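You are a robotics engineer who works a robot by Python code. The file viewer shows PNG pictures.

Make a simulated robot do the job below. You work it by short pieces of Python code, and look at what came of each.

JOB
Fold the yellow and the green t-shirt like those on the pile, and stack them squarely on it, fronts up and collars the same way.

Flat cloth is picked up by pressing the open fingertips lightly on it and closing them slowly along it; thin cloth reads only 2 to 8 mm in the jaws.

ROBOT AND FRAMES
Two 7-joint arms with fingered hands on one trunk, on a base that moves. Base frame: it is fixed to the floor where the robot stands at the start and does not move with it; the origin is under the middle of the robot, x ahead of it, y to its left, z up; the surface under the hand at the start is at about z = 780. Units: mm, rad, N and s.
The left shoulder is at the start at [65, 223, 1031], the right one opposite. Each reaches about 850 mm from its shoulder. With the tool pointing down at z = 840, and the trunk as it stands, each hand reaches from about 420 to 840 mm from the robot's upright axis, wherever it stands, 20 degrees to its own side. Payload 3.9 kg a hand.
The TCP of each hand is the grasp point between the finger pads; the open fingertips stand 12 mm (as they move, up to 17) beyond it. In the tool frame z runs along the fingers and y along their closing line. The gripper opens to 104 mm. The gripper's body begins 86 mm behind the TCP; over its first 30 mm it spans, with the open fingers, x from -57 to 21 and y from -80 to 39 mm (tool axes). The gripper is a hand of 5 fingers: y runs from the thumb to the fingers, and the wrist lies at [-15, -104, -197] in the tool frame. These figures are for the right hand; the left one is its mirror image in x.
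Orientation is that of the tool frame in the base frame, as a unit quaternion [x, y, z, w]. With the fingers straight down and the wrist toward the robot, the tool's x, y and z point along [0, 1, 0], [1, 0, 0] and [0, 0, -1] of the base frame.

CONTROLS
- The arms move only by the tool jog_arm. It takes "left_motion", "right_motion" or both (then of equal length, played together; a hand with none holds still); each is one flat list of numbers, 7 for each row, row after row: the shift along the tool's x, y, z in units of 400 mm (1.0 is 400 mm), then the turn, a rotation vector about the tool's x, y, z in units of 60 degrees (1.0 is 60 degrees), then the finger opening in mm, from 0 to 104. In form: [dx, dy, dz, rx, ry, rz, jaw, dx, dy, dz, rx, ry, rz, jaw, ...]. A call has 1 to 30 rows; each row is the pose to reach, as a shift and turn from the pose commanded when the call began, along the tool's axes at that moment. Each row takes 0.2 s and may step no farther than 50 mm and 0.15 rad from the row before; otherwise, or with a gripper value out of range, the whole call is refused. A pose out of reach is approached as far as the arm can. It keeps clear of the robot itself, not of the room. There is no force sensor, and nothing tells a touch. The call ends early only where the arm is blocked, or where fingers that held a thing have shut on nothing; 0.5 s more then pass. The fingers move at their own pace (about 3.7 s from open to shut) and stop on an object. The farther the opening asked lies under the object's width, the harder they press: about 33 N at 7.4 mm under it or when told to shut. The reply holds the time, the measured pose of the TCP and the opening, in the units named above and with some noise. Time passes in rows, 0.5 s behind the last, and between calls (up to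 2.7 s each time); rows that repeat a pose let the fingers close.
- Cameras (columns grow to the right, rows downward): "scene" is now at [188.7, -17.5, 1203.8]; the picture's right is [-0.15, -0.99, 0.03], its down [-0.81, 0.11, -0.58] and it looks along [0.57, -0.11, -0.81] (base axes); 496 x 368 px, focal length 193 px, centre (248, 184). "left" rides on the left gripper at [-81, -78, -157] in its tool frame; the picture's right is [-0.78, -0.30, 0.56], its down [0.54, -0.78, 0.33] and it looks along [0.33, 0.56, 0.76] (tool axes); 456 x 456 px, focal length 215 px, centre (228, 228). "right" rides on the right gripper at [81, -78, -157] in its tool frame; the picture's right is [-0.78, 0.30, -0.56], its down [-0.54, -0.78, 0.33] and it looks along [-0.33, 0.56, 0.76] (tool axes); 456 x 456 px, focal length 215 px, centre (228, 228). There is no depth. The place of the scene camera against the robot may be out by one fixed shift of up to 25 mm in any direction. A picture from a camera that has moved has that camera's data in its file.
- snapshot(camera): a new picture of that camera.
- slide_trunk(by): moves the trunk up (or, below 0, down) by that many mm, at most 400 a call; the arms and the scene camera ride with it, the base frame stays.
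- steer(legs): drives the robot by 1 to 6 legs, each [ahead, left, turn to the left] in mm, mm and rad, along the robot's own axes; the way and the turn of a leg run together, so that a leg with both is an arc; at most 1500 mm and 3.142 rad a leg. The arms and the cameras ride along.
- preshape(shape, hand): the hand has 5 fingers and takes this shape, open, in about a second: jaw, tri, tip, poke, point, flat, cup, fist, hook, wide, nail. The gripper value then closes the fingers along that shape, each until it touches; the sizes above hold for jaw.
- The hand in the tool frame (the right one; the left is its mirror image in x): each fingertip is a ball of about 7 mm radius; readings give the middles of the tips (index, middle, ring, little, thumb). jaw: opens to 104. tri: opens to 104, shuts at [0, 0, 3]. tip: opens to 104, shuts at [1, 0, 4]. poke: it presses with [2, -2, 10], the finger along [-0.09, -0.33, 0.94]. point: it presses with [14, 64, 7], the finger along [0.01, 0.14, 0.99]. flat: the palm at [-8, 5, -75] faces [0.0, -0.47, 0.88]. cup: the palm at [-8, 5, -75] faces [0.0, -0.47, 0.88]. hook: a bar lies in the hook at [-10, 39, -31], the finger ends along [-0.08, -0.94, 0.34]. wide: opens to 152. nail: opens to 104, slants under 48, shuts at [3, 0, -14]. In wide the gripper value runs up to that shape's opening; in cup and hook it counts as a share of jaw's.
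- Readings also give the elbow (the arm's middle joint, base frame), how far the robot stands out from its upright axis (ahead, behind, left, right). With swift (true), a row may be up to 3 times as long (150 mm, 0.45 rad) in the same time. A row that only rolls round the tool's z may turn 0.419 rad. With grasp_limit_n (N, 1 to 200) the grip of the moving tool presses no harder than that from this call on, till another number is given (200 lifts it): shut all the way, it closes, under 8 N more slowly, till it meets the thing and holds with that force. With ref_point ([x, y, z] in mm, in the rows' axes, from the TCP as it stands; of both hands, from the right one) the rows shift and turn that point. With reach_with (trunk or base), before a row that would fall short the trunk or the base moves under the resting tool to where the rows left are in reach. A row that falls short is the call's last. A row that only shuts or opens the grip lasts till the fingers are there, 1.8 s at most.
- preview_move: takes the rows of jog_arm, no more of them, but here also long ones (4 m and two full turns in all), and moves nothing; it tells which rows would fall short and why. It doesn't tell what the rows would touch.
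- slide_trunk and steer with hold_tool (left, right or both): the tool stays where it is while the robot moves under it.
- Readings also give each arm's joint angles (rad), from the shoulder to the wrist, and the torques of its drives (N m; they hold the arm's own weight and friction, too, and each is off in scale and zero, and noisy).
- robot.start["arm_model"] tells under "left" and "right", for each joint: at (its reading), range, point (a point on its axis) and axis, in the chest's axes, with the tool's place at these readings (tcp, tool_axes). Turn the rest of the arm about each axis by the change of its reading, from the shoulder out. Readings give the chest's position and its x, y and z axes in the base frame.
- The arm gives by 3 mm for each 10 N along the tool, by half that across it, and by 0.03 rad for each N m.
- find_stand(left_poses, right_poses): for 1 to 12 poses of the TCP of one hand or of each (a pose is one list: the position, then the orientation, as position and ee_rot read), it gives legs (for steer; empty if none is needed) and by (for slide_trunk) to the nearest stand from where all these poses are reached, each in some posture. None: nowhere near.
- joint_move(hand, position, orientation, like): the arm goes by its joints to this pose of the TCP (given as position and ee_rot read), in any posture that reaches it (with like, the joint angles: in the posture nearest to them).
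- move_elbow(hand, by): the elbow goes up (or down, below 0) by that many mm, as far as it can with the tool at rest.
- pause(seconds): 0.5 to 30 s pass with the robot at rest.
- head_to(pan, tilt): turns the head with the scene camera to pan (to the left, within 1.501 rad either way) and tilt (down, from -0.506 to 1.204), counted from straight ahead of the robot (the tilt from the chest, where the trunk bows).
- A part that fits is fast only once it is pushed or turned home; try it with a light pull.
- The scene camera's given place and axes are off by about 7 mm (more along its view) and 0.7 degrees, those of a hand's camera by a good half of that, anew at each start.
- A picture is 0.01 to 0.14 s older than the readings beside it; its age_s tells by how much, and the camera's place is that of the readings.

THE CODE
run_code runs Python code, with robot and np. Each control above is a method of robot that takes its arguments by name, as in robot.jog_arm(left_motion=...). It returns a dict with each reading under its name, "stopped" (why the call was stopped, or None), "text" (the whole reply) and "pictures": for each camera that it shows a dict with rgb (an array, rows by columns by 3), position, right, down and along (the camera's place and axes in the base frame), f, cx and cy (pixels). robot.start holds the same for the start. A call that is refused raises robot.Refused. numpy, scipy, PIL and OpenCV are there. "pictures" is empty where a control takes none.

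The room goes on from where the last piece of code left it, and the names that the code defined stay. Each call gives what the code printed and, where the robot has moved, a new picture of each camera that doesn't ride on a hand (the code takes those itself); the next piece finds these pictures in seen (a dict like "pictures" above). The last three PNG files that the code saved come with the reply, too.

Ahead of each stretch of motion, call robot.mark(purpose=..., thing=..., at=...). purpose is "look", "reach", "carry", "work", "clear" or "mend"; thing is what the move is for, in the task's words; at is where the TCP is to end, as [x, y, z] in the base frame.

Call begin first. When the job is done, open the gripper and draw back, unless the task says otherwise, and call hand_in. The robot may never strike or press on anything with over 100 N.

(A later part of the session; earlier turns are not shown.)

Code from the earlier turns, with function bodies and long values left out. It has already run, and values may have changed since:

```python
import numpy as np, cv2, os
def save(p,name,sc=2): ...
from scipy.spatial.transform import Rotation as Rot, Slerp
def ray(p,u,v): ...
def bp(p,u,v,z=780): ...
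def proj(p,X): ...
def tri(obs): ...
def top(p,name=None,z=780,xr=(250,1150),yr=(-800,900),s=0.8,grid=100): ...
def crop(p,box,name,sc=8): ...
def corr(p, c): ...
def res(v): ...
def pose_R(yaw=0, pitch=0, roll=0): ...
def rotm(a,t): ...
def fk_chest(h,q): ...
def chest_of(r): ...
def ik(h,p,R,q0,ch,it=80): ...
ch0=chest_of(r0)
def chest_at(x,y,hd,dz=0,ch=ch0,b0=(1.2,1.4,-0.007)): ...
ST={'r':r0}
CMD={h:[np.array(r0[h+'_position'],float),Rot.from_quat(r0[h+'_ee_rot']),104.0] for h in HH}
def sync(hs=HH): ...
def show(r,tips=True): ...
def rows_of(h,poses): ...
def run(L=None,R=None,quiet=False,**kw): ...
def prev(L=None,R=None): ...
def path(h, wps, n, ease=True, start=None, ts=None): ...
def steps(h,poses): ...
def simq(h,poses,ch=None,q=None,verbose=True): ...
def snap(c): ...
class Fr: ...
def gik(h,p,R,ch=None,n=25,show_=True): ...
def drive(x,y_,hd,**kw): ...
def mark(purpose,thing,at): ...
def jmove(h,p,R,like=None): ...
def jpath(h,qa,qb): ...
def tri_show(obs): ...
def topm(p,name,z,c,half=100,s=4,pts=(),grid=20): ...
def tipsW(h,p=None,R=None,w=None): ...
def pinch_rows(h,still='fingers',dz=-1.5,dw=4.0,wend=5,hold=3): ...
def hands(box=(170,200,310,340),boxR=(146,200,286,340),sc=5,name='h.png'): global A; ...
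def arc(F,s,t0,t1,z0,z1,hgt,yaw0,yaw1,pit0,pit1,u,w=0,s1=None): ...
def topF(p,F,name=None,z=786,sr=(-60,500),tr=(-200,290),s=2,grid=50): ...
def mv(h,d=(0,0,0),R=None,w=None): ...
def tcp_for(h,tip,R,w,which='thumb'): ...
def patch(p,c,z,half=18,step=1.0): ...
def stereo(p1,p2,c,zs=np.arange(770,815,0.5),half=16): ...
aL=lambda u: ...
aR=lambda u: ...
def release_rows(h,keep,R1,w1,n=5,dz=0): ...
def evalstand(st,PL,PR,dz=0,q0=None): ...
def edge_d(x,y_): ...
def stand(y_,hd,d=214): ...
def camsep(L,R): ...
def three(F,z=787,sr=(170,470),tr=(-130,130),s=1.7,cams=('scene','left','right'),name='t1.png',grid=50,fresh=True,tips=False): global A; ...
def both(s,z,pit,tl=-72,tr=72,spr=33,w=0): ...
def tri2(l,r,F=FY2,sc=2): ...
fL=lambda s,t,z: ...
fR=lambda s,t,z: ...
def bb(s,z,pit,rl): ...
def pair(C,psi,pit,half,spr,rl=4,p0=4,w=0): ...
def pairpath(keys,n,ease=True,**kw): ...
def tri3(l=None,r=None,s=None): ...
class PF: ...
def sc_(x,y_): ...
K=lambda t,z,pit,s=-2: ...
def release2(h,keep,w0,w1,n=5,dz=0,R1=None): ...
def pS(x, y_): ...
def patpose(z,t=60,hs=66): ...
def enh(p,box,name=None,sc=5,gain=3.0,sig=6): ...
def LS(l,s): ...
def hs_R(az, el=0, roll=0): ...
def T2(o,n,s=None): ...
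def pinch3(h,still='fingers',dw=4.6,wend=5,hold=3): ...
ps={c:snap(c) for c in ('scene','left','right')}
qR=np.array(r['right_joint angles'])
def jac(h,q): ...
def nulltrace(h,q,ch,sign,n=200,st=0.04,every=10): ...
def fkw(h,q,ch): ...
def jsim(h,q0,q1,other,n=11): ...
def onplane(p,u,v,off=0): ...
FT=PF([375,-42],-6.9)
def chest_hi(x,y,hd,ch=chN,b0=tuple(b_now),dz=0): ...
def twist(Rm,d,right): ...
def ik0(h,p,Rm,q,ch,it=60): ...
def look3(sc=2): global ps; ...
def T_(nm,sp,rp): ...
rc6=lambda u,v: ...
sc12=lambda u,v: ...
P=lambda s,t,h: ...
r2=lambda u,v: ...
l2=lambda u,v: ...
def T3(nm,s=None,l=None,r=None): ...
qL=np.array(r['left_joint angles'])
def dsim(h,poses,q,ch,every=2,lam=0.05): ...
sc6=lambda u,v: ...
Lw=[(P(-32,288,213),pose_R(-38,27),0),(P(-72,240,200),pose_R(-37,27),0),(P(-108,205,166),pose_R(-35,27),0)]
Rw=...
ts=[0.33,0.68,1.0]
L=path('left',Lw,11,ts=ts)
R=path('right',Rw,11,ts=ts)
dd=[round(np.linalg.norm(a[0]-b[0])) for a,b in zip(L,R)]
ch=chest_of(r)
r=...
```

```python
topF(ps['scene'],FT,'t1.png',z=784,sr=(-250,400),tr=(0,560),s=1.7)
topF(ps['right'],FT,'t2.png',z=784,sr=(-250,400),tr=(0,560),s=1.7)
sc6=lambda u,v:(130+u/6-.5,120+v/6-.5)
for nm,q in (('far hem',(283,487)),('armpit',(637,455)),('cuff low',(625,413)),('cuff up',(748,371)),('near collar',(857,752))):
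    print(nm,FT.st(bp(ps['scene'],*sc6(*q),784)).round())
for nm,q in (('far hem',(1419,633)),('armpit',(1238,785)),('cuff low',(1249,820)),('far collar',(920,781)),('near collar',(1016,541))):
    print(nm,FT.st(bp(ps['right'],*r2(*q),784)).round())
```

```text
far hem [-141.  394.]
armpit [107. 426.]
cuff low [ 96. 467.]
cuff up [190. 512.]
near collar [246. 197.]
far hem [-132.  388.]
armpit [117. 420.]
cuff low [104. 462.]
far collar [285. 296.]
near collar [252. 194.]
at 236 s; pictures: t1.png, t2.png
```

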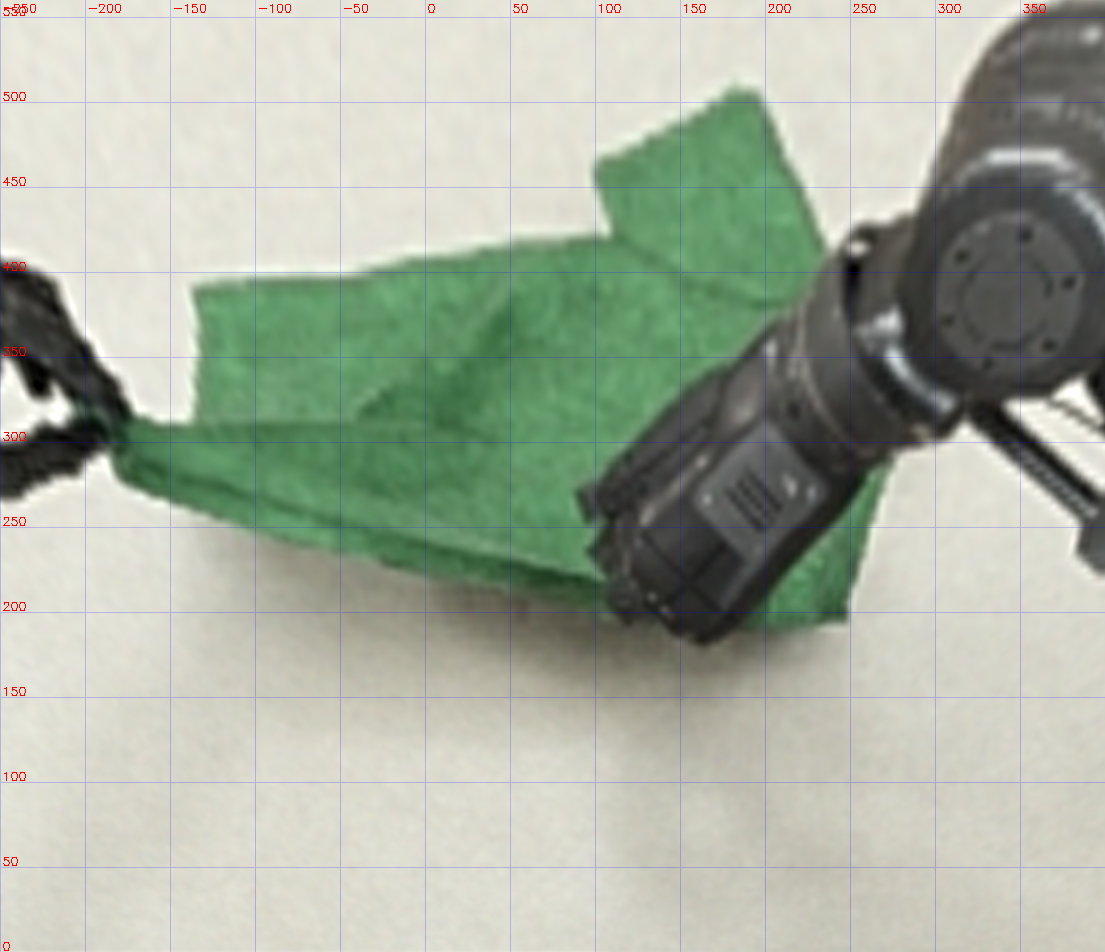

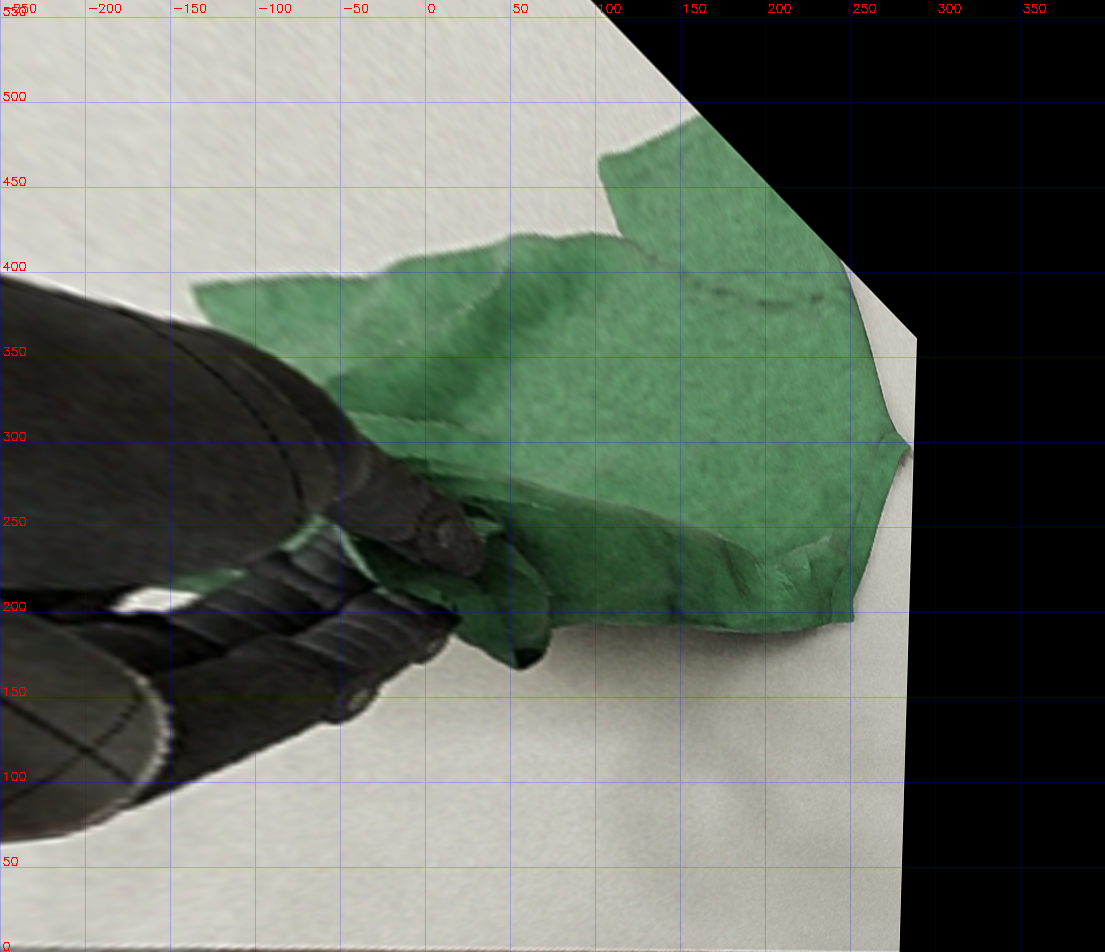

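```python
Lw=[(P(-126,160,102),pose_R(-32,22),0),(P(-138,118,46),pose_R(-28,17),0),(P(-141,106,24),pose_R(-26,15),0)]
Rw=[(P(149,120,90),pose_R(126,-14,-29),0),(P(141,66,46),pose_R(118,-12,-27),0),(P(138,47,30),pose_R(114,-10,-26),0)]
ts=[0.4,0.82,1.0]
L=path('left',Lw,12,ts=ts); R=path('right',Rw,12,ts=ts)
dd=[round(np.linalg.norm(a[0]-b[0])) for a,b in zip(L,R)]; print(dd,steps('left',L),steps('right',R))
r=ST['r']; ch=chest_of(r)
dsim('left',L,r['left_joint angles'],ch,4); dsim('right',R,r['right_joint angles'],ch,4)
t=prev(L,R); print(t['text'] if isinstance(t,dict) else t)
```

```text
[269, 271, 273, 276, 278, 280, 281, 283, 284, 284, 285, 285] (np.float64(18.859158490101713), 0.02751358090951786) (np.float64(17.85697192726124), 0.03925017721304228)
left 3 [ 0.66  1.42 -1.32  2.19 -0.22 -0.38  1.46] 0.0 [ 260.  382. 1175.]
left 7 [ 0.5   1.41 -1.35  2.18 -0.43 -0.48  1.62] 0.0 [ 253.  382. 1165.]
left 11 [ 0.44  1.37 -1.38  2.15 -0.48 -0.55  1.67] 0.0 [ 253.  379. 1150.]
right 3 [ 0.83  0.6  -1.19  2.01  1.19 -1.17 -1.35] 0.0 [ 314. -567. 1041.]
right 7 [ 0.68  0.6  -1.25  2.11  0.93 -1.12 -1.12] 0.0 [ 282. -563. 1010.]
right 11 [ 0.55  0.59 -1.27  2.13  0.77 -1.07 -0.97] 0.0 [ 253. -559.  988.]
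every row is in reach
left fingertips at the last pose, as now bent (base frame): [[502.0, 76.0, 802.0], [509.0, 93.0, 802.0], [511.0, 109.0, 803.0], [516.0, 124.0, 816.0], [492.0, 88.0, 800.0]]
right fingertips at the last pose, as now bent (base frame): [[398.0, -174.0, 802.0], [411.0, -171.0, 811.0], [424.0, -167.0, 820.0], [429.0, -159.0, 837.0], [404.0, -189.0, 809.0]]
every row is in reach
left fingertips at the last pose, as now bent (base frame): [[502.0, 76.0, 802.0], [509.0, 93.0, 802.0], [511.0, 109.0, 803.0], [516.0, 124.0, 816.0], [492.0, 88.0, 800.0]]
right fingertips at the last pose, as now bent (base frame): [[398.0, -174.0, 802.0], [411.0, -171.0, 811.0], [424.0, -167.0, 820.0], [429.0, -159.0, 837.0], [404.0, -189.0, 809.0]]
at 236 s; pictures: scene
```

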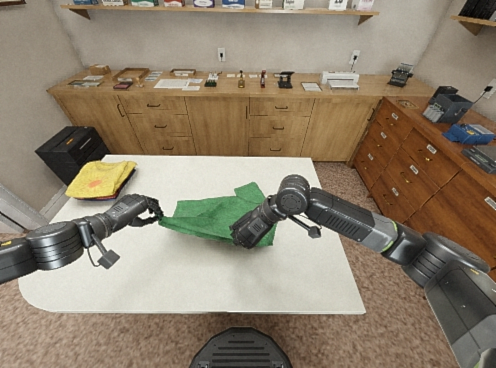

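```python
mark('carry','green t-shirt',Rw[-1][0])
r=run(L,R); look3()
topF(ps['scene'],FT,'t1.png',z=784,sr=(-250,400),tr=(-40,560),s=1.7)
```

```text
left  p=[497.7  85.5 804.4] d=[0.5 0.3 0.4] dR=[-0.004 -0.005 -0.003] w=1.0
   tips(tool) i,m,t [[-7.5, 7.2, 3.9], [10.3, 5.9, 3.3], [0.1, -6.6, 2.4]]  low z [795.6 795.8 796.8 809.6 793.3]  q [0.471, 1.377, -1.419, 2.15, -0.513, -0.546, 1.705]  tau [4.08, 9.79, 4.71, 2.04, -0.19, -0.25, -0.09]
right p=[ 404.6 -184.2  809.8] d=[-0.5  0.4 -0.2] dR=[ 0.    -0.006  0.   ] w=7.7
   tips(tool) i,m,t [[4.6, 13.1, 3.9], [-10.7, 8.8, 2.8], [2.5, -4.5, 0.5]]  low z [795.  803.5 812.  830.9 802.1]  q [0.546, 0.593, -1.269, 2.14, 0.761, -1.075, -0.963]  tau [8.4, 1.07, 4.52, 4.59, 0.17, 0.61, 0.06]
t 239.0 base [140.6, -154.9, -0.115] chest [111.9, -148.9, 1226.1]
at 239 s; pictures: scene, s.png, h.png, t1.png
```

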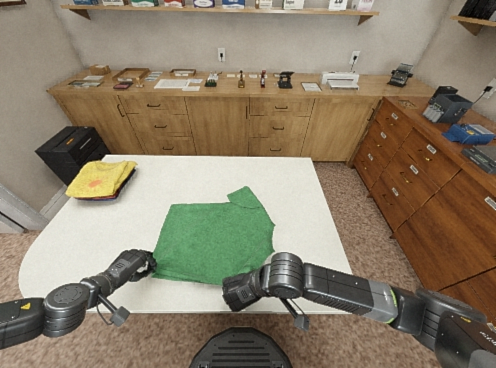

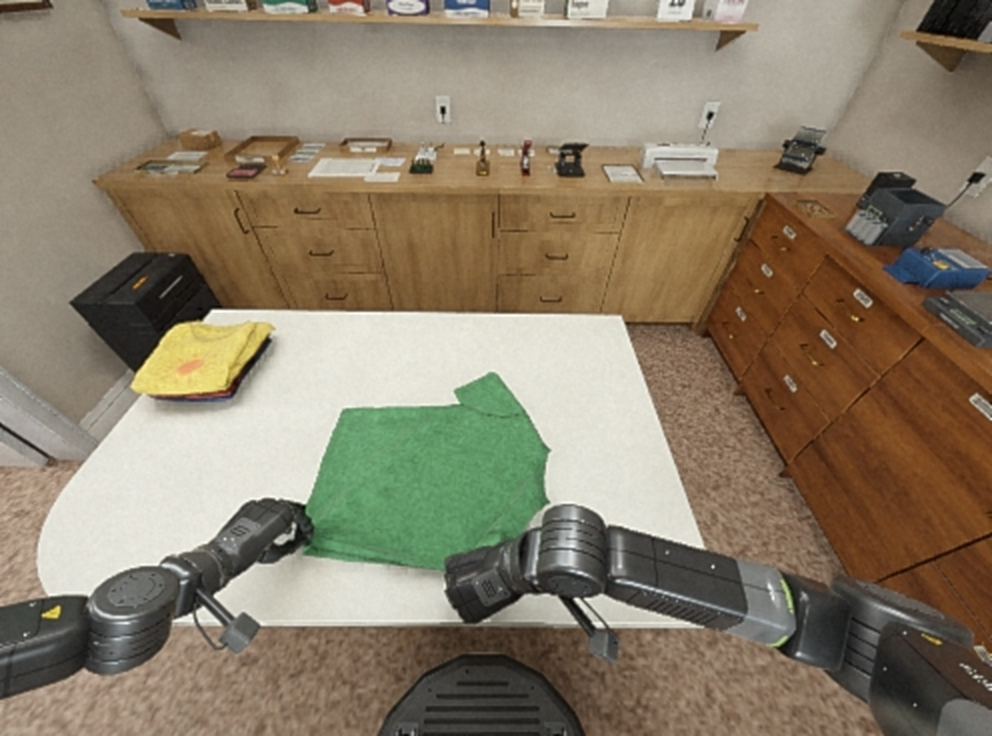

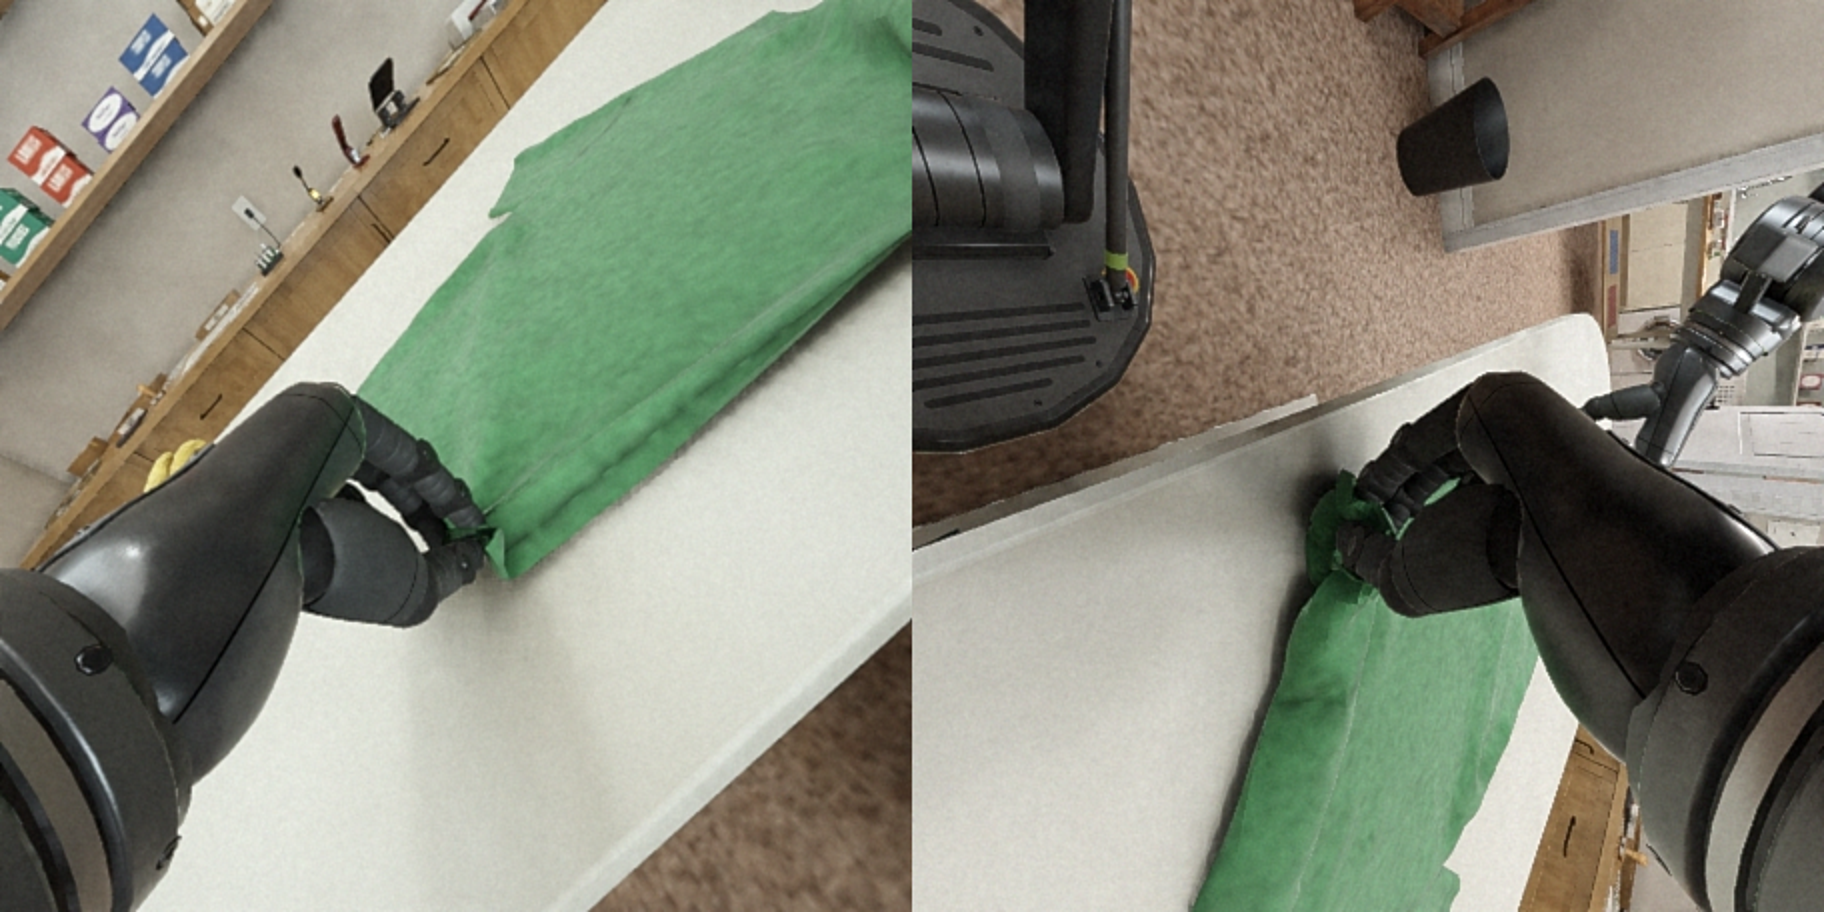

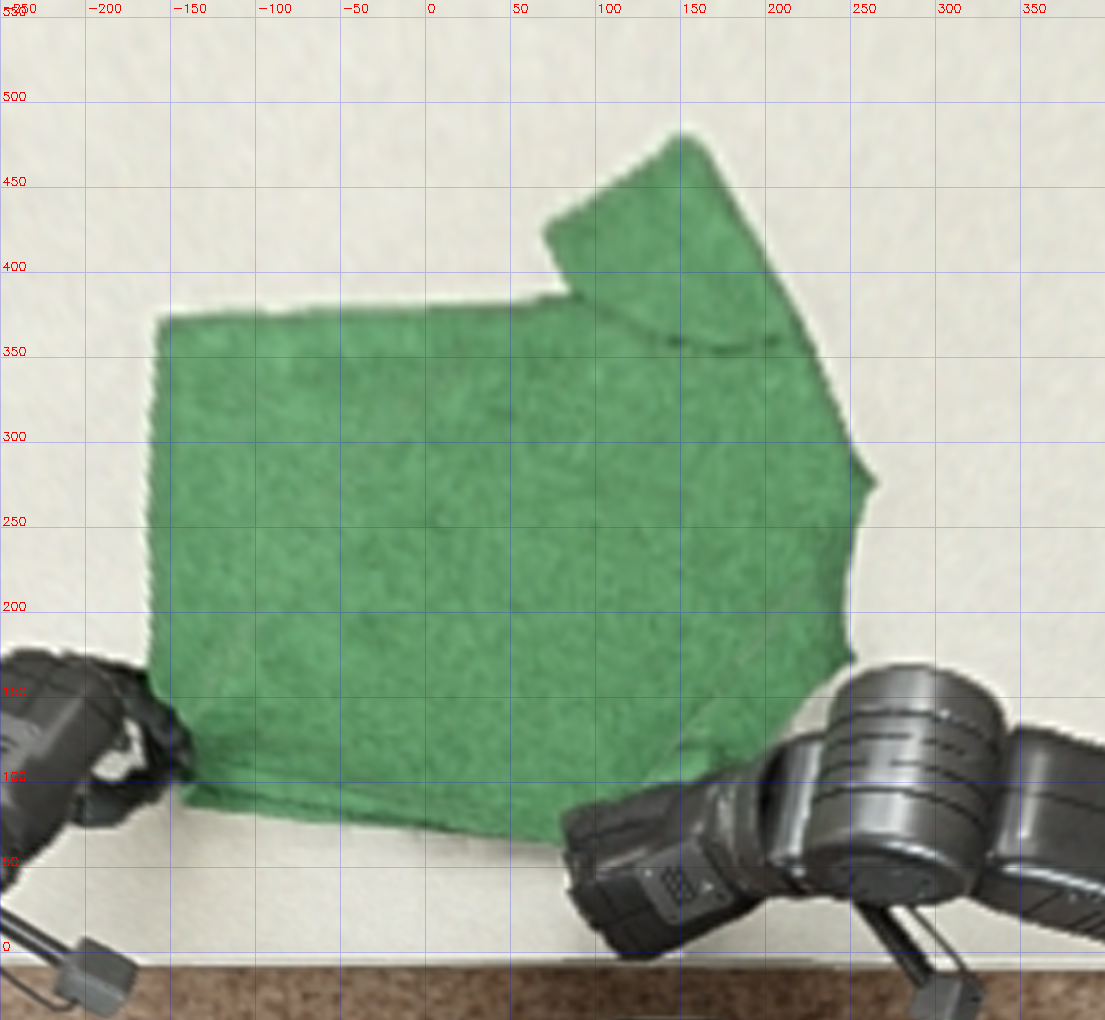

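```python
FG=Fr(FT.p(-162,227,784),FT.p(259,224.5,784)); print(FG.yaw,FG.st(CMD['left'][0]),FG.st(CMD['right'][0]))
b2=FT.p(15,-380,0); print(b2)
r=ST['r']
qL=np.array(r['left_joint angles']); qR=np.array(r['right_joint angles'])
ch0=chest_of(r); ch1=chest_hi(b2[0],b2[1],-0.12,ch=ch0,b0=tuple(r['robot x, y, heading'])); ch2=chest_at(b2[0],b2[1],-0.12)
def chsim(h,q,chA,chB,n=8):
    from scipy.spatial.transform import Slerp
    sl=Slerp([0,1],Rot.from_matrix([chA[1],chB[1]]))
    for u in np.linspace(0,1,n+1)[1:]:
        c=(chA[0]+(chB[0]-chA[0])*u,sl(u).as_matrix())
        q=dsim(h,[tuple(CMD[h])],q,c,every=1 if u==1 else 5)
    return q
for h,q in (('left',qL),('right',qR)):
    q=chsim(h,q,ch0,ch1); q=chsim(h,q,ch1,ch2)
    if h=='right':
        dsim(h,path('right',[(P(138,47,22),pose_R(60,0,0),0),(P(130,10,70),pose_R(0,0,0),0),(P(125,-5,14),pose_R(-37,0,0),0),(P(128,134,130),pose_R(-7,-15),0),(P(128,280,25),pose_R(20,-30),0)],30),q,ch2,3)
    else:
        dsim(h,path('left',[(P(-145,134,35),pose_R(-15,0),0),(P(-145,170,22),pose_R(-10,-30),0)],10),q,ch2,5)
```

```text
Traceback (most recent call last):
  File "code109", line 2, in <module>
    FG=Fr(FT.p(-162,227,784),FT.p(259,224.5,784)); print(FG.yaw,FG.st(CMD['left'][0]),FG.st(CMD['right'][0]))
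                                                                ~~~~~^^^^^^^^^^^^^^^^
  File "code7", line 74, in st
    def st(s,X): d=np.array(X[:2])-s.H; return np.round([d@s.a,d@s.b],1)
                   ~~~~~~~~~~~~~~~^~~~
ValueError: operands could not be broadcast together with shapes (2,) (3,)
at 239 s; pictures: none, as the robot has not moved
```

```python
FG=Fr(FT.p(-162,227,784)[:2],FT.p(259,224.5,784)[:2]); print(FG.yaw,FG.st(CMD['left'][0]),FG.st(CMD['right'][0]))
b2=FT.p(15,-380,0); print(b2)
r=ST['r']
qL=np.array(r['left_joint angles']); qR=np.array(r['right_joint angles'])
ch0=chest_of(r); ch1=chest_hi(b2[0],b2[1],-0.12,ch=ch0,b0=tuple(r['robot x, y, heading'])); ch2=chest_at(b2[0],b2[1],-0.12)
def chsim(h,q,chA,chB,n=8):
    from scipy.spatial.transform import Slerp
    sl=Slerp([0,1],Rot.from_matrix([chA[1],chB[1]]))
    for u in np.linspace(0,1,n+1)[1:]:
        c=(chA[0]+(chB[0]-chA[0])*u,sl(u).as_matrix())
        q=dsim(h,[tuple(CMD[h])],q,c,every=1 if u==1 else 5)
    return q
for h,q in (('left',qL),('right',qR)):
    q=chsim(h,q,ch0,ch1); q=chsim(h,q,ch1,ch2)
    if h=='right':
        dsim(h,path('right',[(P(138,47,22),pose_R(60,0,0),0),(P(130,10,70),pose_R(0,0,0),0),(P(125,-5,14),pose_R(-37,0,0),0),(P(128,134,130),pose_R(-7,-15),0),(P(128,280,25),pose_R(20,-30),0)],30),q,ch2,3)
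    else:
        dsim(h,path('left',[(P(-145,134,35),pose_R(-15,0),0),(P(-145,170,22),pose_R(-10,-30),0)],10),q,ch2,5)
```

```text
-7.240232221252741 [  21.7 -120.9] [ 301.1 -178.2]
[ -4.05  -11.239   0.   ]
left 0 [ 0.86  0.84 -1.48  1.79  0.08 -0.7   1.25] 0.0 [ 237.  418. 1072.]
left 0 [ 1.33  1.05 -1.33  2.31  0.56 -1.08  1.07] 0.0 [280. 455. 959.]
left 4 [ 1.52  0.81 -1.3   1.99  0.98 -1.43  1.02] 0.0 [342. 398. 978.]
left 9 [ 1.59  0.57 -1.31  1.45  1.31 -1.63  0.78] 0.0 [384. 329. 986.]
right 0 [ 0.77  0.75 -1.14  1.69  1.42 -0.99 -1.62] 0.0 [ 129. -462. 1050.]
right 0 [ 1.16  0.9  -0.92  2.15  1.56 -1.31 -1.19] 0.0 [ 190. -507.  918.]
right 2 [ 1.17  0.87 -0.93  2.1   1.56 -1.32 -0.93] 0.0 [ 197. -502.  917.]
right 5 [ 1.17  0.86 -0.93  2.07  1.53 -1.31 -0.57] 0.0 [ 199. -500.  915.]
right 8 [ 1.13  0.91 -0.92  2.14  1.39 -1.24 -0.13] 0.0 [ 185. -508.  914.]
right 11 [ 1.13  0.92 -0.91  2.34  1.07 -1.33  0.51] 0.0 [ 182. -511.  916.]
right 14 [ 1.25  0.73 -0.96  2.49  0.86 -1.83  1.17] 0.0 [ 237. -472.  916.]
right 17 [ 1.21  0.48 -1.14  2.46  0.63 -2.3   1.76] 0.0 [ 275. -405.  880.]
right 20 [ 1.22  0.45 -1.08  2.36  0.68 -2.31  1.76] 0.0 [ 282. -399.  884.]
right 23 [ 1.48  0.47 -0.88  1.83  1.03 -2.01  1.05] 0.0 [ 307. -409.  959.]
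right 26 [ 1.55  0.35 -0.95  1.3   1.07 -1.8   0.49] 0.0 [ 329. -373.  974.]
right 29 [ 1.63  0.07 -1.04  0.55  1.06 -1.59 -0.05] 0.0 [ 357. -285.  995.]
at 239 s; pictures: none, as the robot has not moved
```

```python
def torso_clear(h,p,Rm,chs):
    cam=p+Rm.apply([81 if h=='right' else -81,-78,-157]); wr=p+Rm.apply([-15 if h=='right' else 15,-104,-197])
    return [np.round(chs[1].T@(x-chs[0])).tolist() for x in (cam,wr)]
for hi in (1,0):
  for sb,tb in ((-60,-300),(0,-300),(-60,-340),(0,-340),(-60,-390),(-20,-390)):
    b=FT.p(sb,tb,0); c=chest_hi(b[0],b[1],-0.12,ch=ch0,b0=tuple(r['robot x, y, heading'])) if hi else chest_at(b[0],b[1],-0.12)
    o=[]
    for p,Rm in ((P(138,47,30),pose_R(114,-10,-26)),(P(135,-8,14),pose_R(-30,0)),(P(135,-8,14),pose_R(-5,0)),(P(135,278,25),pose_R(10,-25))):
        q,e,er,m,el=ik('right',p,Rm,np.array([1.0,0.7,-1.0,2.0,1.0,-1.4,0.5]),c,it=60); o.append((round(e),round(m,2),round(el[2])))
    for p,Rm in ((CMD['left'][0],CMD['left'][1]),(P(-145,170,22),pose_R(-10,-30))):
        q,e,er,m,el=ik('left',p,Rm,np.array([1.0,0.7,-1.0,2.0,1.0,-1.4,0.5]),c,it=60); o.append((round(e),round(m,2),round(el[2])))
    print(hi,sb,tb,o,torso_clear('right',P(135,-8,14),pose_R(-30,0),c))
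```

```text
1 -60 -300 [(0, np.float64(0.57), 1090), (0, np.float64(0.24), 976), (0, np.float64(0.22), 1035), (0, np.float64(0.73), 1087), (0, np.float64(0.51), 971), (0, np.float64(0.67), 1079)] [[284.0, -91.0, -272.0], [223.0, -170.0, -233.0]]
1 0 -300 [(0, np.float64(0.54), 1069), (0, np.float64(0.3), 921), (0, np.float64(0.25), 984), (0, np.float64(0.62), 1087), (0, np.float64(0.48), 1000), (0, np.float64(0.68), 1082)] [[284.0, -31.0, -272.0], [222.0, -110.0, -233.0]]
1 -60 -340 [(0, np.float64(0.7), 1077), (0, np.float64(0.33), 985), (0, np.float64(0.31), 1031), (3, np.float64(0.09), 1124), (0, np.float64(0.63), 975), (0, np.float64(0.68), 1081)] [[324.0, -91.0, -272.0], [263.0, -169.0, -233.0]]
1 0 -340 [(0, np.float64(0.68), 1062), (0, np.float64(0.32), 937), (0, np.float64(0.34), 990), (7, np.float64(0.19), 1116), (0, np.float64(0.59), 998), (0, np.float64(0.7), 1082)] [[324.0, -31.0, -272.0], [262.0, -109.0, -233.0]]
1 -60 -390 [(0, np.float64(0.89), 1063), (0, np.float64(0.47), 995), (0, np.float64(0.45), 1027), (52, np.float64(0.3), 1112), (0, np.float64(0.79), 981), (0, np.float64(0.5), 1090)] [[374.0, -91.0, -271.0], [313.0, -169.0, -232.0]]
1 -20 -390 [(0, np.float64(0.87), 1058), (0, np.float64(0.39), 974), (0, np.float64(0.46), 1007), (54, np.float64(0.3), 1112), (0, np.float64(0.76), 991), (0, np.float64(0.6), 1088)] [[374.0, -51.0, -271.0], [313.0, -129.0, -232.0]]
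0 -60 -300 [(0, np.float64(0.11), 982), (106, np.float64(0.0), 1036), (148, np.float64(0.0), 969), (0, np.float64(0.58), 1015), (8, np.float64(0.0), 898), (0, np.float64(0.54), 1042)] [[237.0, -90.0, -42.0], [169.0, -167.0, -15.0]]
0 0 -300 [(0, np.float64(0.08), 958), (65, np.float64(0.0), 1095), (109, np.float64(0.0), 1015), (0, np.float64(0.58), 1018), (26, np.float64(0.0), 906), (0, np.float64(0.53), 1035)] [[238.0, -30.0, -42.0], [169.0, -107.0, -14.0]]
0 -60 -340 [(0, np.float64(0.25), 967), (63, np.float64(0.0), 1034), (87, np.float64(0.0), 971), (0, np.float64(0.57), 1011), (0, np.float64(0.11), 899), (0, np.float64(0.54), 1037)] [[277.0, -90.0, -34.0], [208.0, -168.0, -7.0]]
0 0 -340 [(0, np.float64(0.22), 954), (32, np.float64(0.0), 1083), (64, np.float64(0.0), 1008), (0, np.float64(0.57), 1013), (0, np.float64(0.07), 905), (0, np.float64(0.53), 1032)] [[277.0, -30.0, -34.0], [208.0, -108.0, -7.0]]
0 -60 -390 [(0, np.float64(0.43), 957), (10, np.float64(0.0), 1028), (22, np.float64(0.0), 971), (0, np.float64(0.56), 1006), (0, np.float64(0.27), 897), (0, np.float64(0.53), 1029)] [[326.0, -90.0, -24.0], [257.0, -168.0, 3.0]]
0 -20 -390 [(0, np.float64(0.41), 952), (0, np.float64(0.02), 1055), (14, np.float64(0.0), 988), (0, np.float64(0.56), 1007), (0, np.float64(0.25), 899), (0, np.float64(0.53), 1028)] [[326.0, -50.0, -24.0], [257.0, -128.0, 3.0]]
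at 239 s; pictures: none, as the robot has not moved
```

```python
b2=FT.p(-45,-305,0)
keep={h:[CMD[h][0].copy(),CMD[h][1],CMD[h][2]] for h in CMD}
mark('reach','near sleeve of the green t-shirt',CMD['right'][0])
r=drive(b2[0],b2[1],-0.12,hold_tool='both')
print(r['stopped'],[np.round(CMD[h][0]-keep[h][0],1) for h in CMD],r['left_joint angles'],r['right_joint angles'],r['left_elbow'],r['right_elbow'])
look3()
crop(ps['right'],(160,200,290,360),'c1.png',7)
```

```text
left  p=[496.9  82.5 804. ] d=[0. 0. 0.] dR=[0. 0. 0.] w=1.0
right p=[ 403.1 -186.9  809.4] d=[0. 0. 0.] dR=[0. 0. 0.] w=7.7
t 243.6 base [77.8, 39.0, -0.131] chest [48.7, 43.8, 1227.0]
None [array([-0.3, -2.7,  0. ]), array([-2. , -2.3, -0.6])] [0.695, 0.77, -1.447, 2.005, -0.105, -0.963, 1.311] [0.634, 1.037, -1.14, 1.948, 1.445, -0.871, -1.634] [302.0, 452.0, 1036.1] [137.0, -467.0, 1084.0]
at 244 s; pictures: scene, s.png, h.png, c1.png
```

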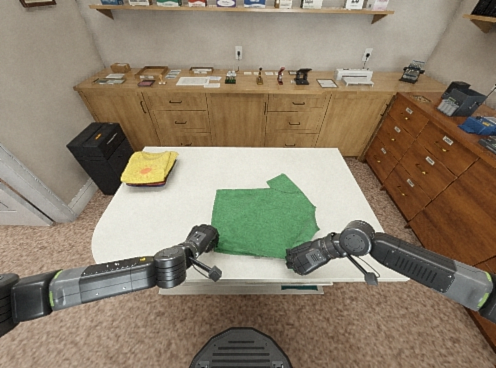

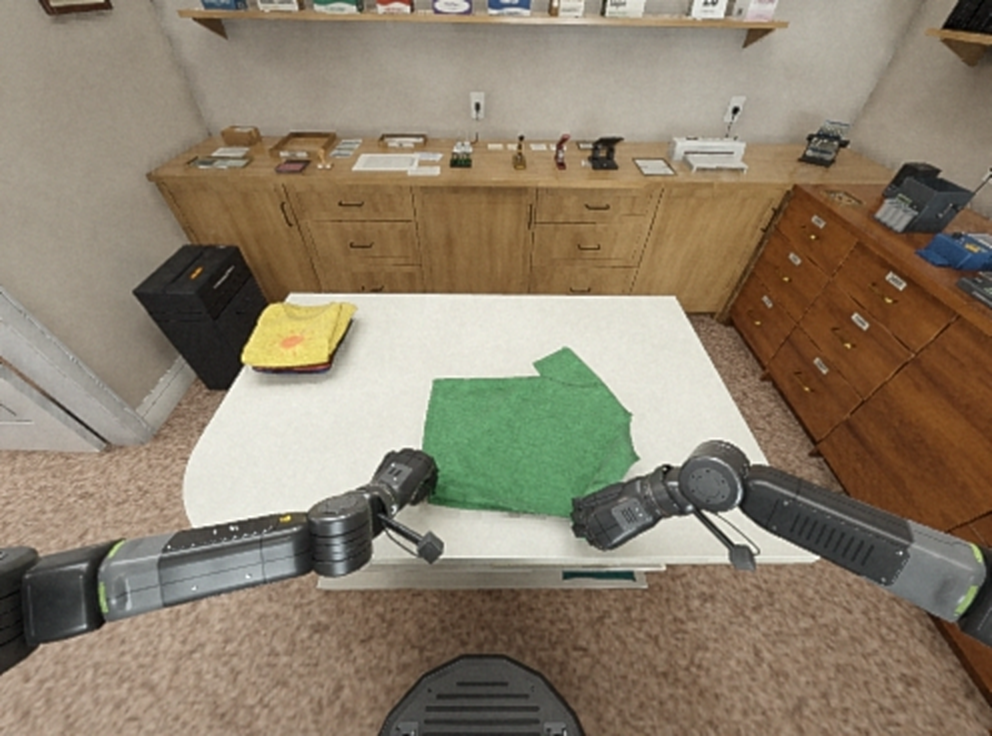

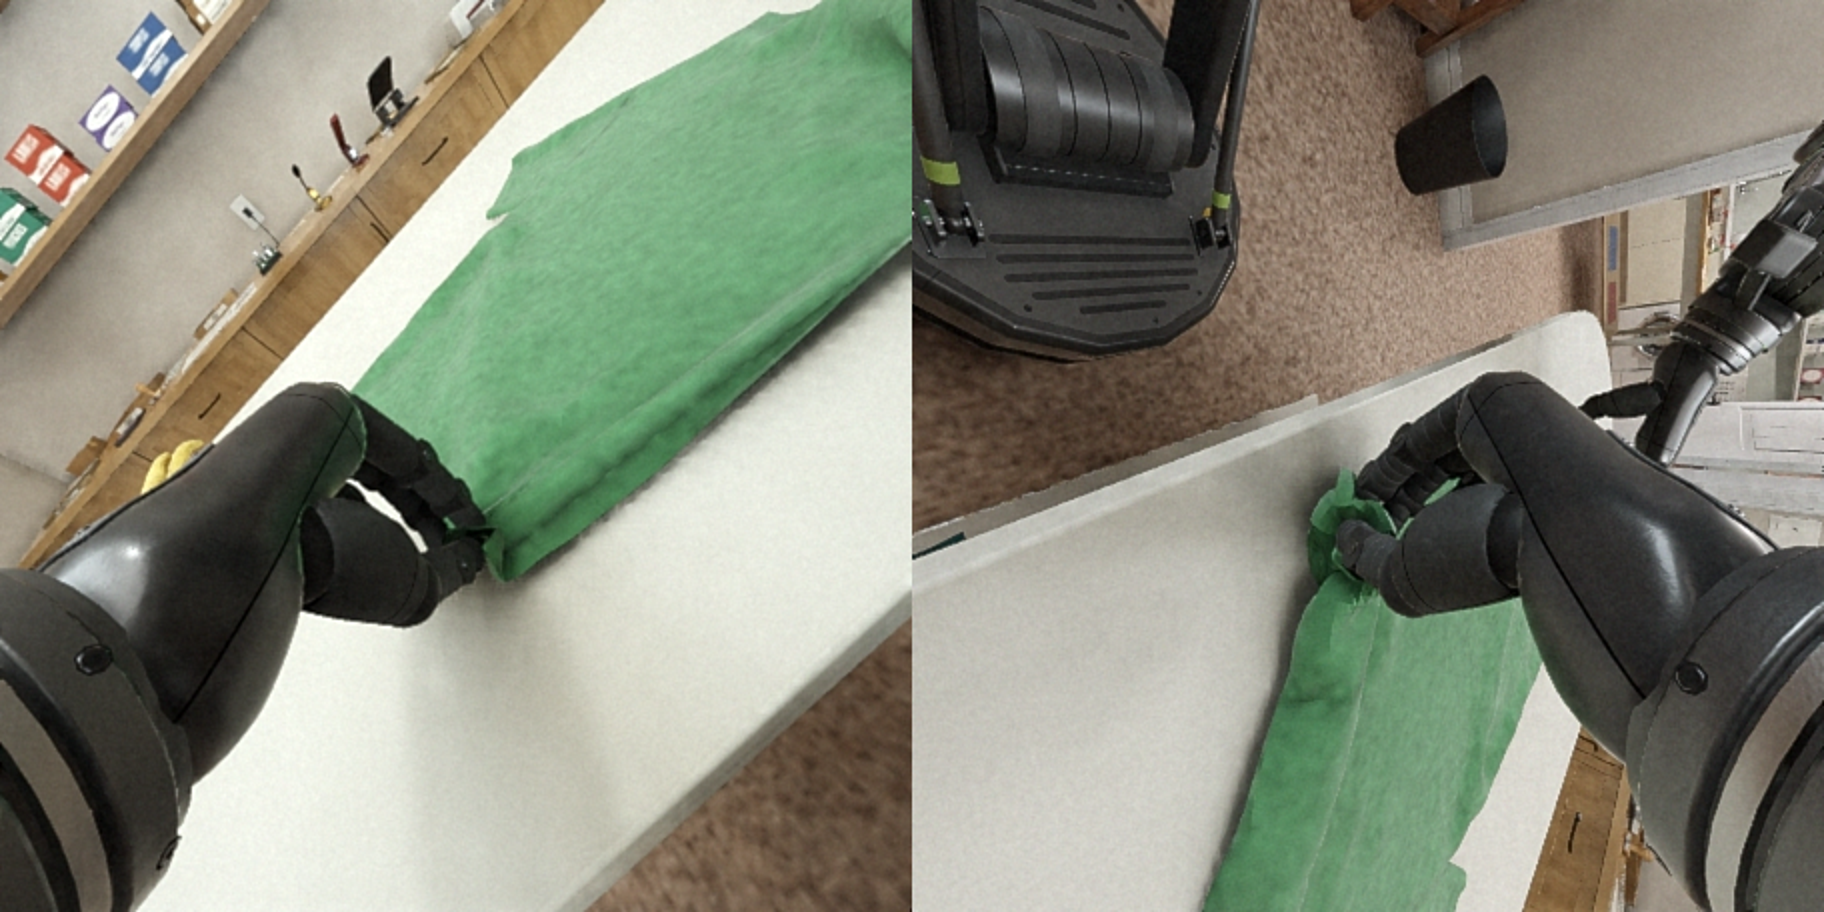

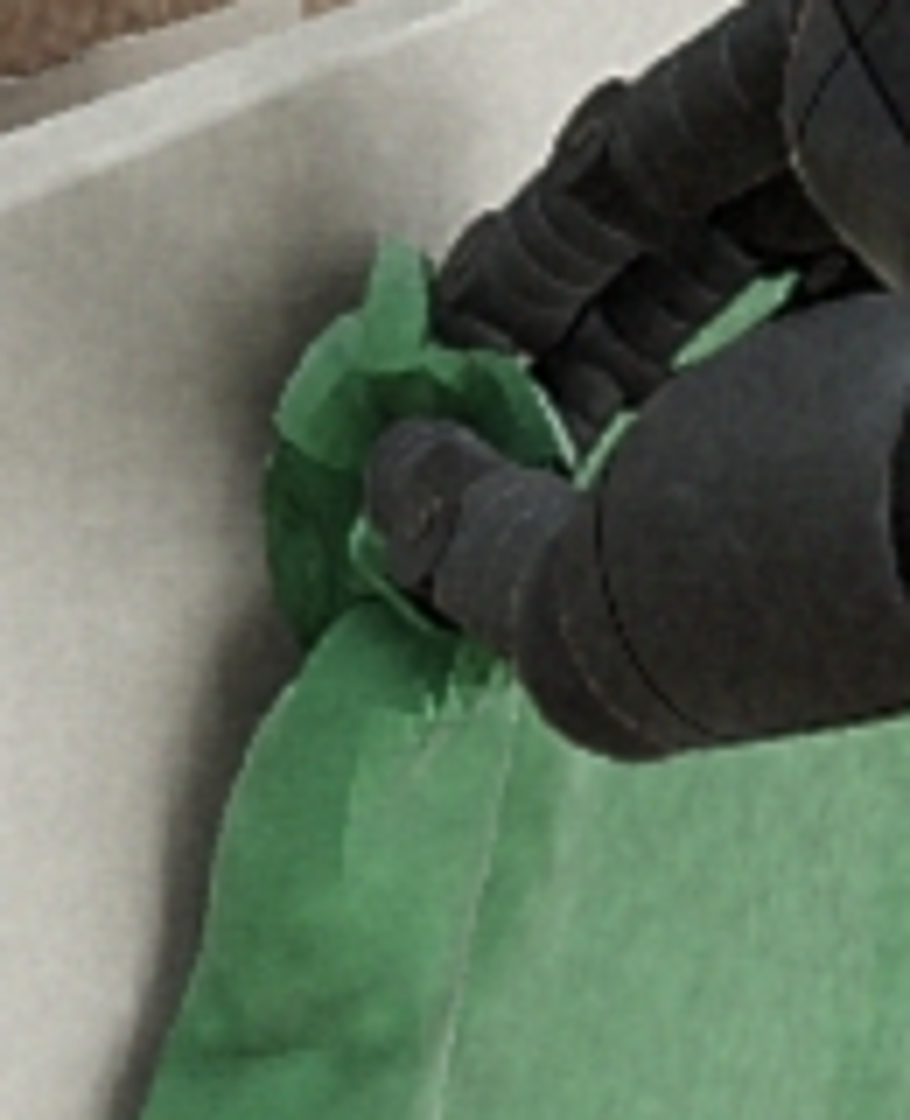

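```python
p0=robot.start['pictures']['scene']
save(p0,'s.png',2)
crop(ps['scene'],(140,255,360,310),'c1.png',7)
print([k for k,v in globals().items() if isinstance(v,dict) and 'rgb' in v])
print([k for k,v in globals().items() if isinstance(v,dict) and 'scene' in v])
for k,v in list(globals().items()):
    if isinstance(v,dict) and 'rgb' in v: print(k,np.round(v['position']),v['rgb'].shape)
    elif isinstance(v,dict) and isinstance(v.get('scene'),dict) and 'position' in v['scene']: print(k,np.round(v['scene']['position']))
```

```text
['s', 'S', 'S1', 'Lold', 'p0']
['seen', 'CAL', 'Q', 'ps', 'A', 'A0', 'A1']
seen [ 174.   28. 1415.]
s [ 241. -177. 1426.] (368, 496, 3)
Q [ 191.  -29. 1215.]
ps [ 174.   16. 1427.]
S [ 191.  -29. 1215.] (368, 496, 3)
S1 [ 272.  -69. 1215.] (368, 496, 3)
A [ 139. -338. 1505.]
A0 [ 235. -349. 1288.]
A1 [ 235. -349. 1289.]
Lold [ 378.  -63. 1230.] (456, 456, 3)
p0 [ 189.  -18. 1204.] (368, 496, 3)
at 244 s; pictures: s.png, c1.png
```

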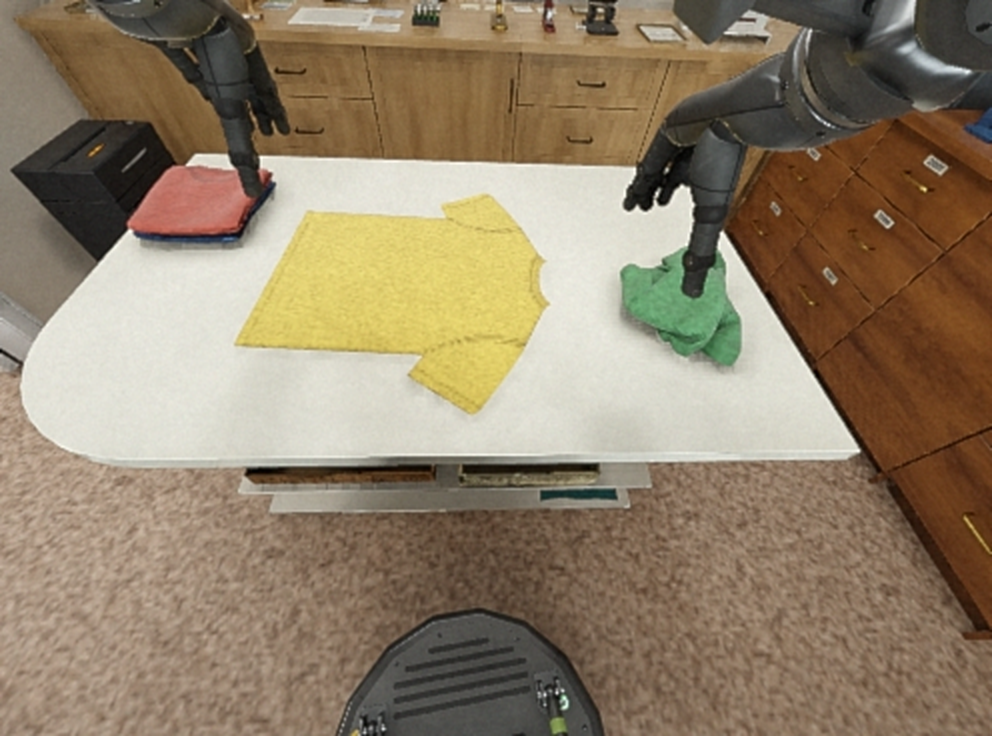

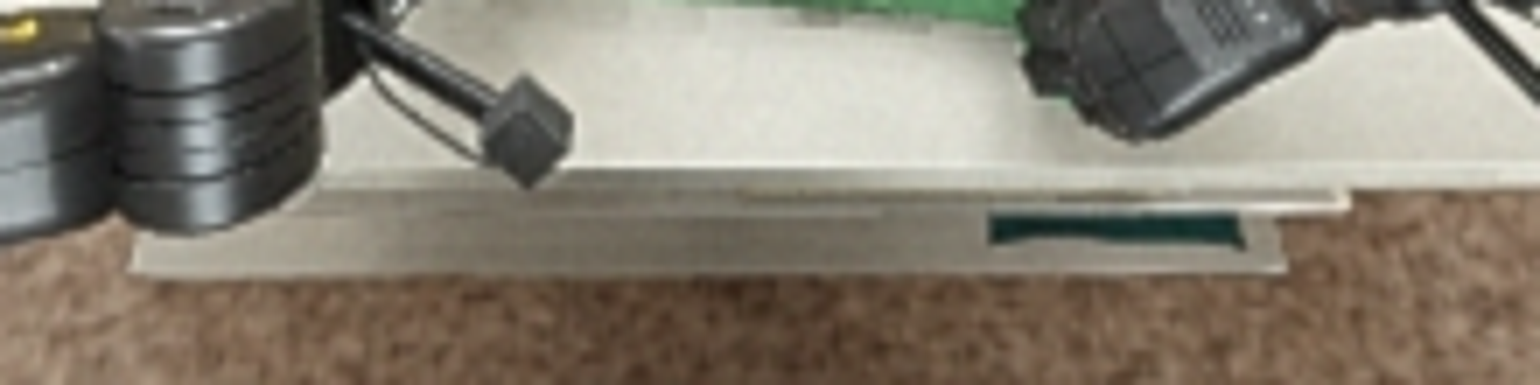

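```python
pr=CMD['right'][0].copy()
a=path('right',[(P(139,45,25),pose_R(62,-3,-4),0)],11)
st_=a[-1]
b=[(st_[0],st_[1],w) for w in (12,18,24,30,36,42)]
c=path('right',[(P(141,40,55),pose_R(55,-3,-3),46),(P(146,18,85),pose_R(20,0,0),46)],10,start=b[-1])
R=a+b+c
print(steps('right',R))
r=ST['r']; dsim('right',R,r['right_joint angles'],chest_of(r),5)
mark('clear','near sleeve of the green t-shirt',R[-1][0])
r=run(None,R); look3()
topF(ps['right'],FT,'t1.png',z=784,sr=(0,320),tr=(-80,240),s=3)
```

```text
(np.float64(15.206950405725257), 0.115821032181599)
right 4 [ 0.6   1.02 -1.11  1.96  1.33 -0.82 -1.12] 0.0 [ 134. -464. 1078.]
right 9 [ 0.56  1.   -1.06  1.97  1.15 -0.83 -0.51] 0.0 [ 132. -460. 1069.]
right 14 [ 0.55  1.   -1.05  1.97  1.13 -0.84 -0.44] 0.0 [ 131. -459. 1067.]
right 19 [ 0.53  1.06 -0.99  2.11  1.01 -0.89 -0.12] 0.0 [ 119. -469. 1080.]
right 24 [ 0.38  1.09 -0.87  2.3   0.64 -1.    0.52] 0.0 [  93. -472. 1078.]
left  p=[496.7  82.7 804. ] d=[-0.2  0.2  0. ] dR=[0. 0. 0.] w=1.0
   tips(tool) i,m,t [[-7.5, 7.2, 3.9], [10.3, 5.9, 3.3], [0.1, -6.6, 2.4]]  low z [795.1 795.4 796.4 809.3 792.9]  q [0.695, 0.77, -1.447, 2.005, -0.106, -0.963, 1.311]  tau [7.66, 4.24, 5.1, 3.07, -0.34, 0.23, 0.11]
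right p=[ 374.7 -187.8  865.6] d=[-0.6  1.3  0.6] dR=[-0.002 -0.003  0.002] w=43.5
   tips(tool) i,m,t [[6.2, 30.3, 3.7], [-11.0, 30.4, 4.4], [-0.7, -30.3, 2.6]]  low z [854.9 854.3 859.4 871.1 855.9]  q [0.295, 1.068, -0.813, 2.349, 0.517, -1.065, 0.66]  tau [6.26, 6.77, 5.55, 4.22, -0.58, 0.42, 0.08]
t 252.1 base [77.8, 38.9, -0.131] chest [48.4, 43.8, 1227.0]
at 252 s; pictures: scene, s.png, h.png, t1.png
```

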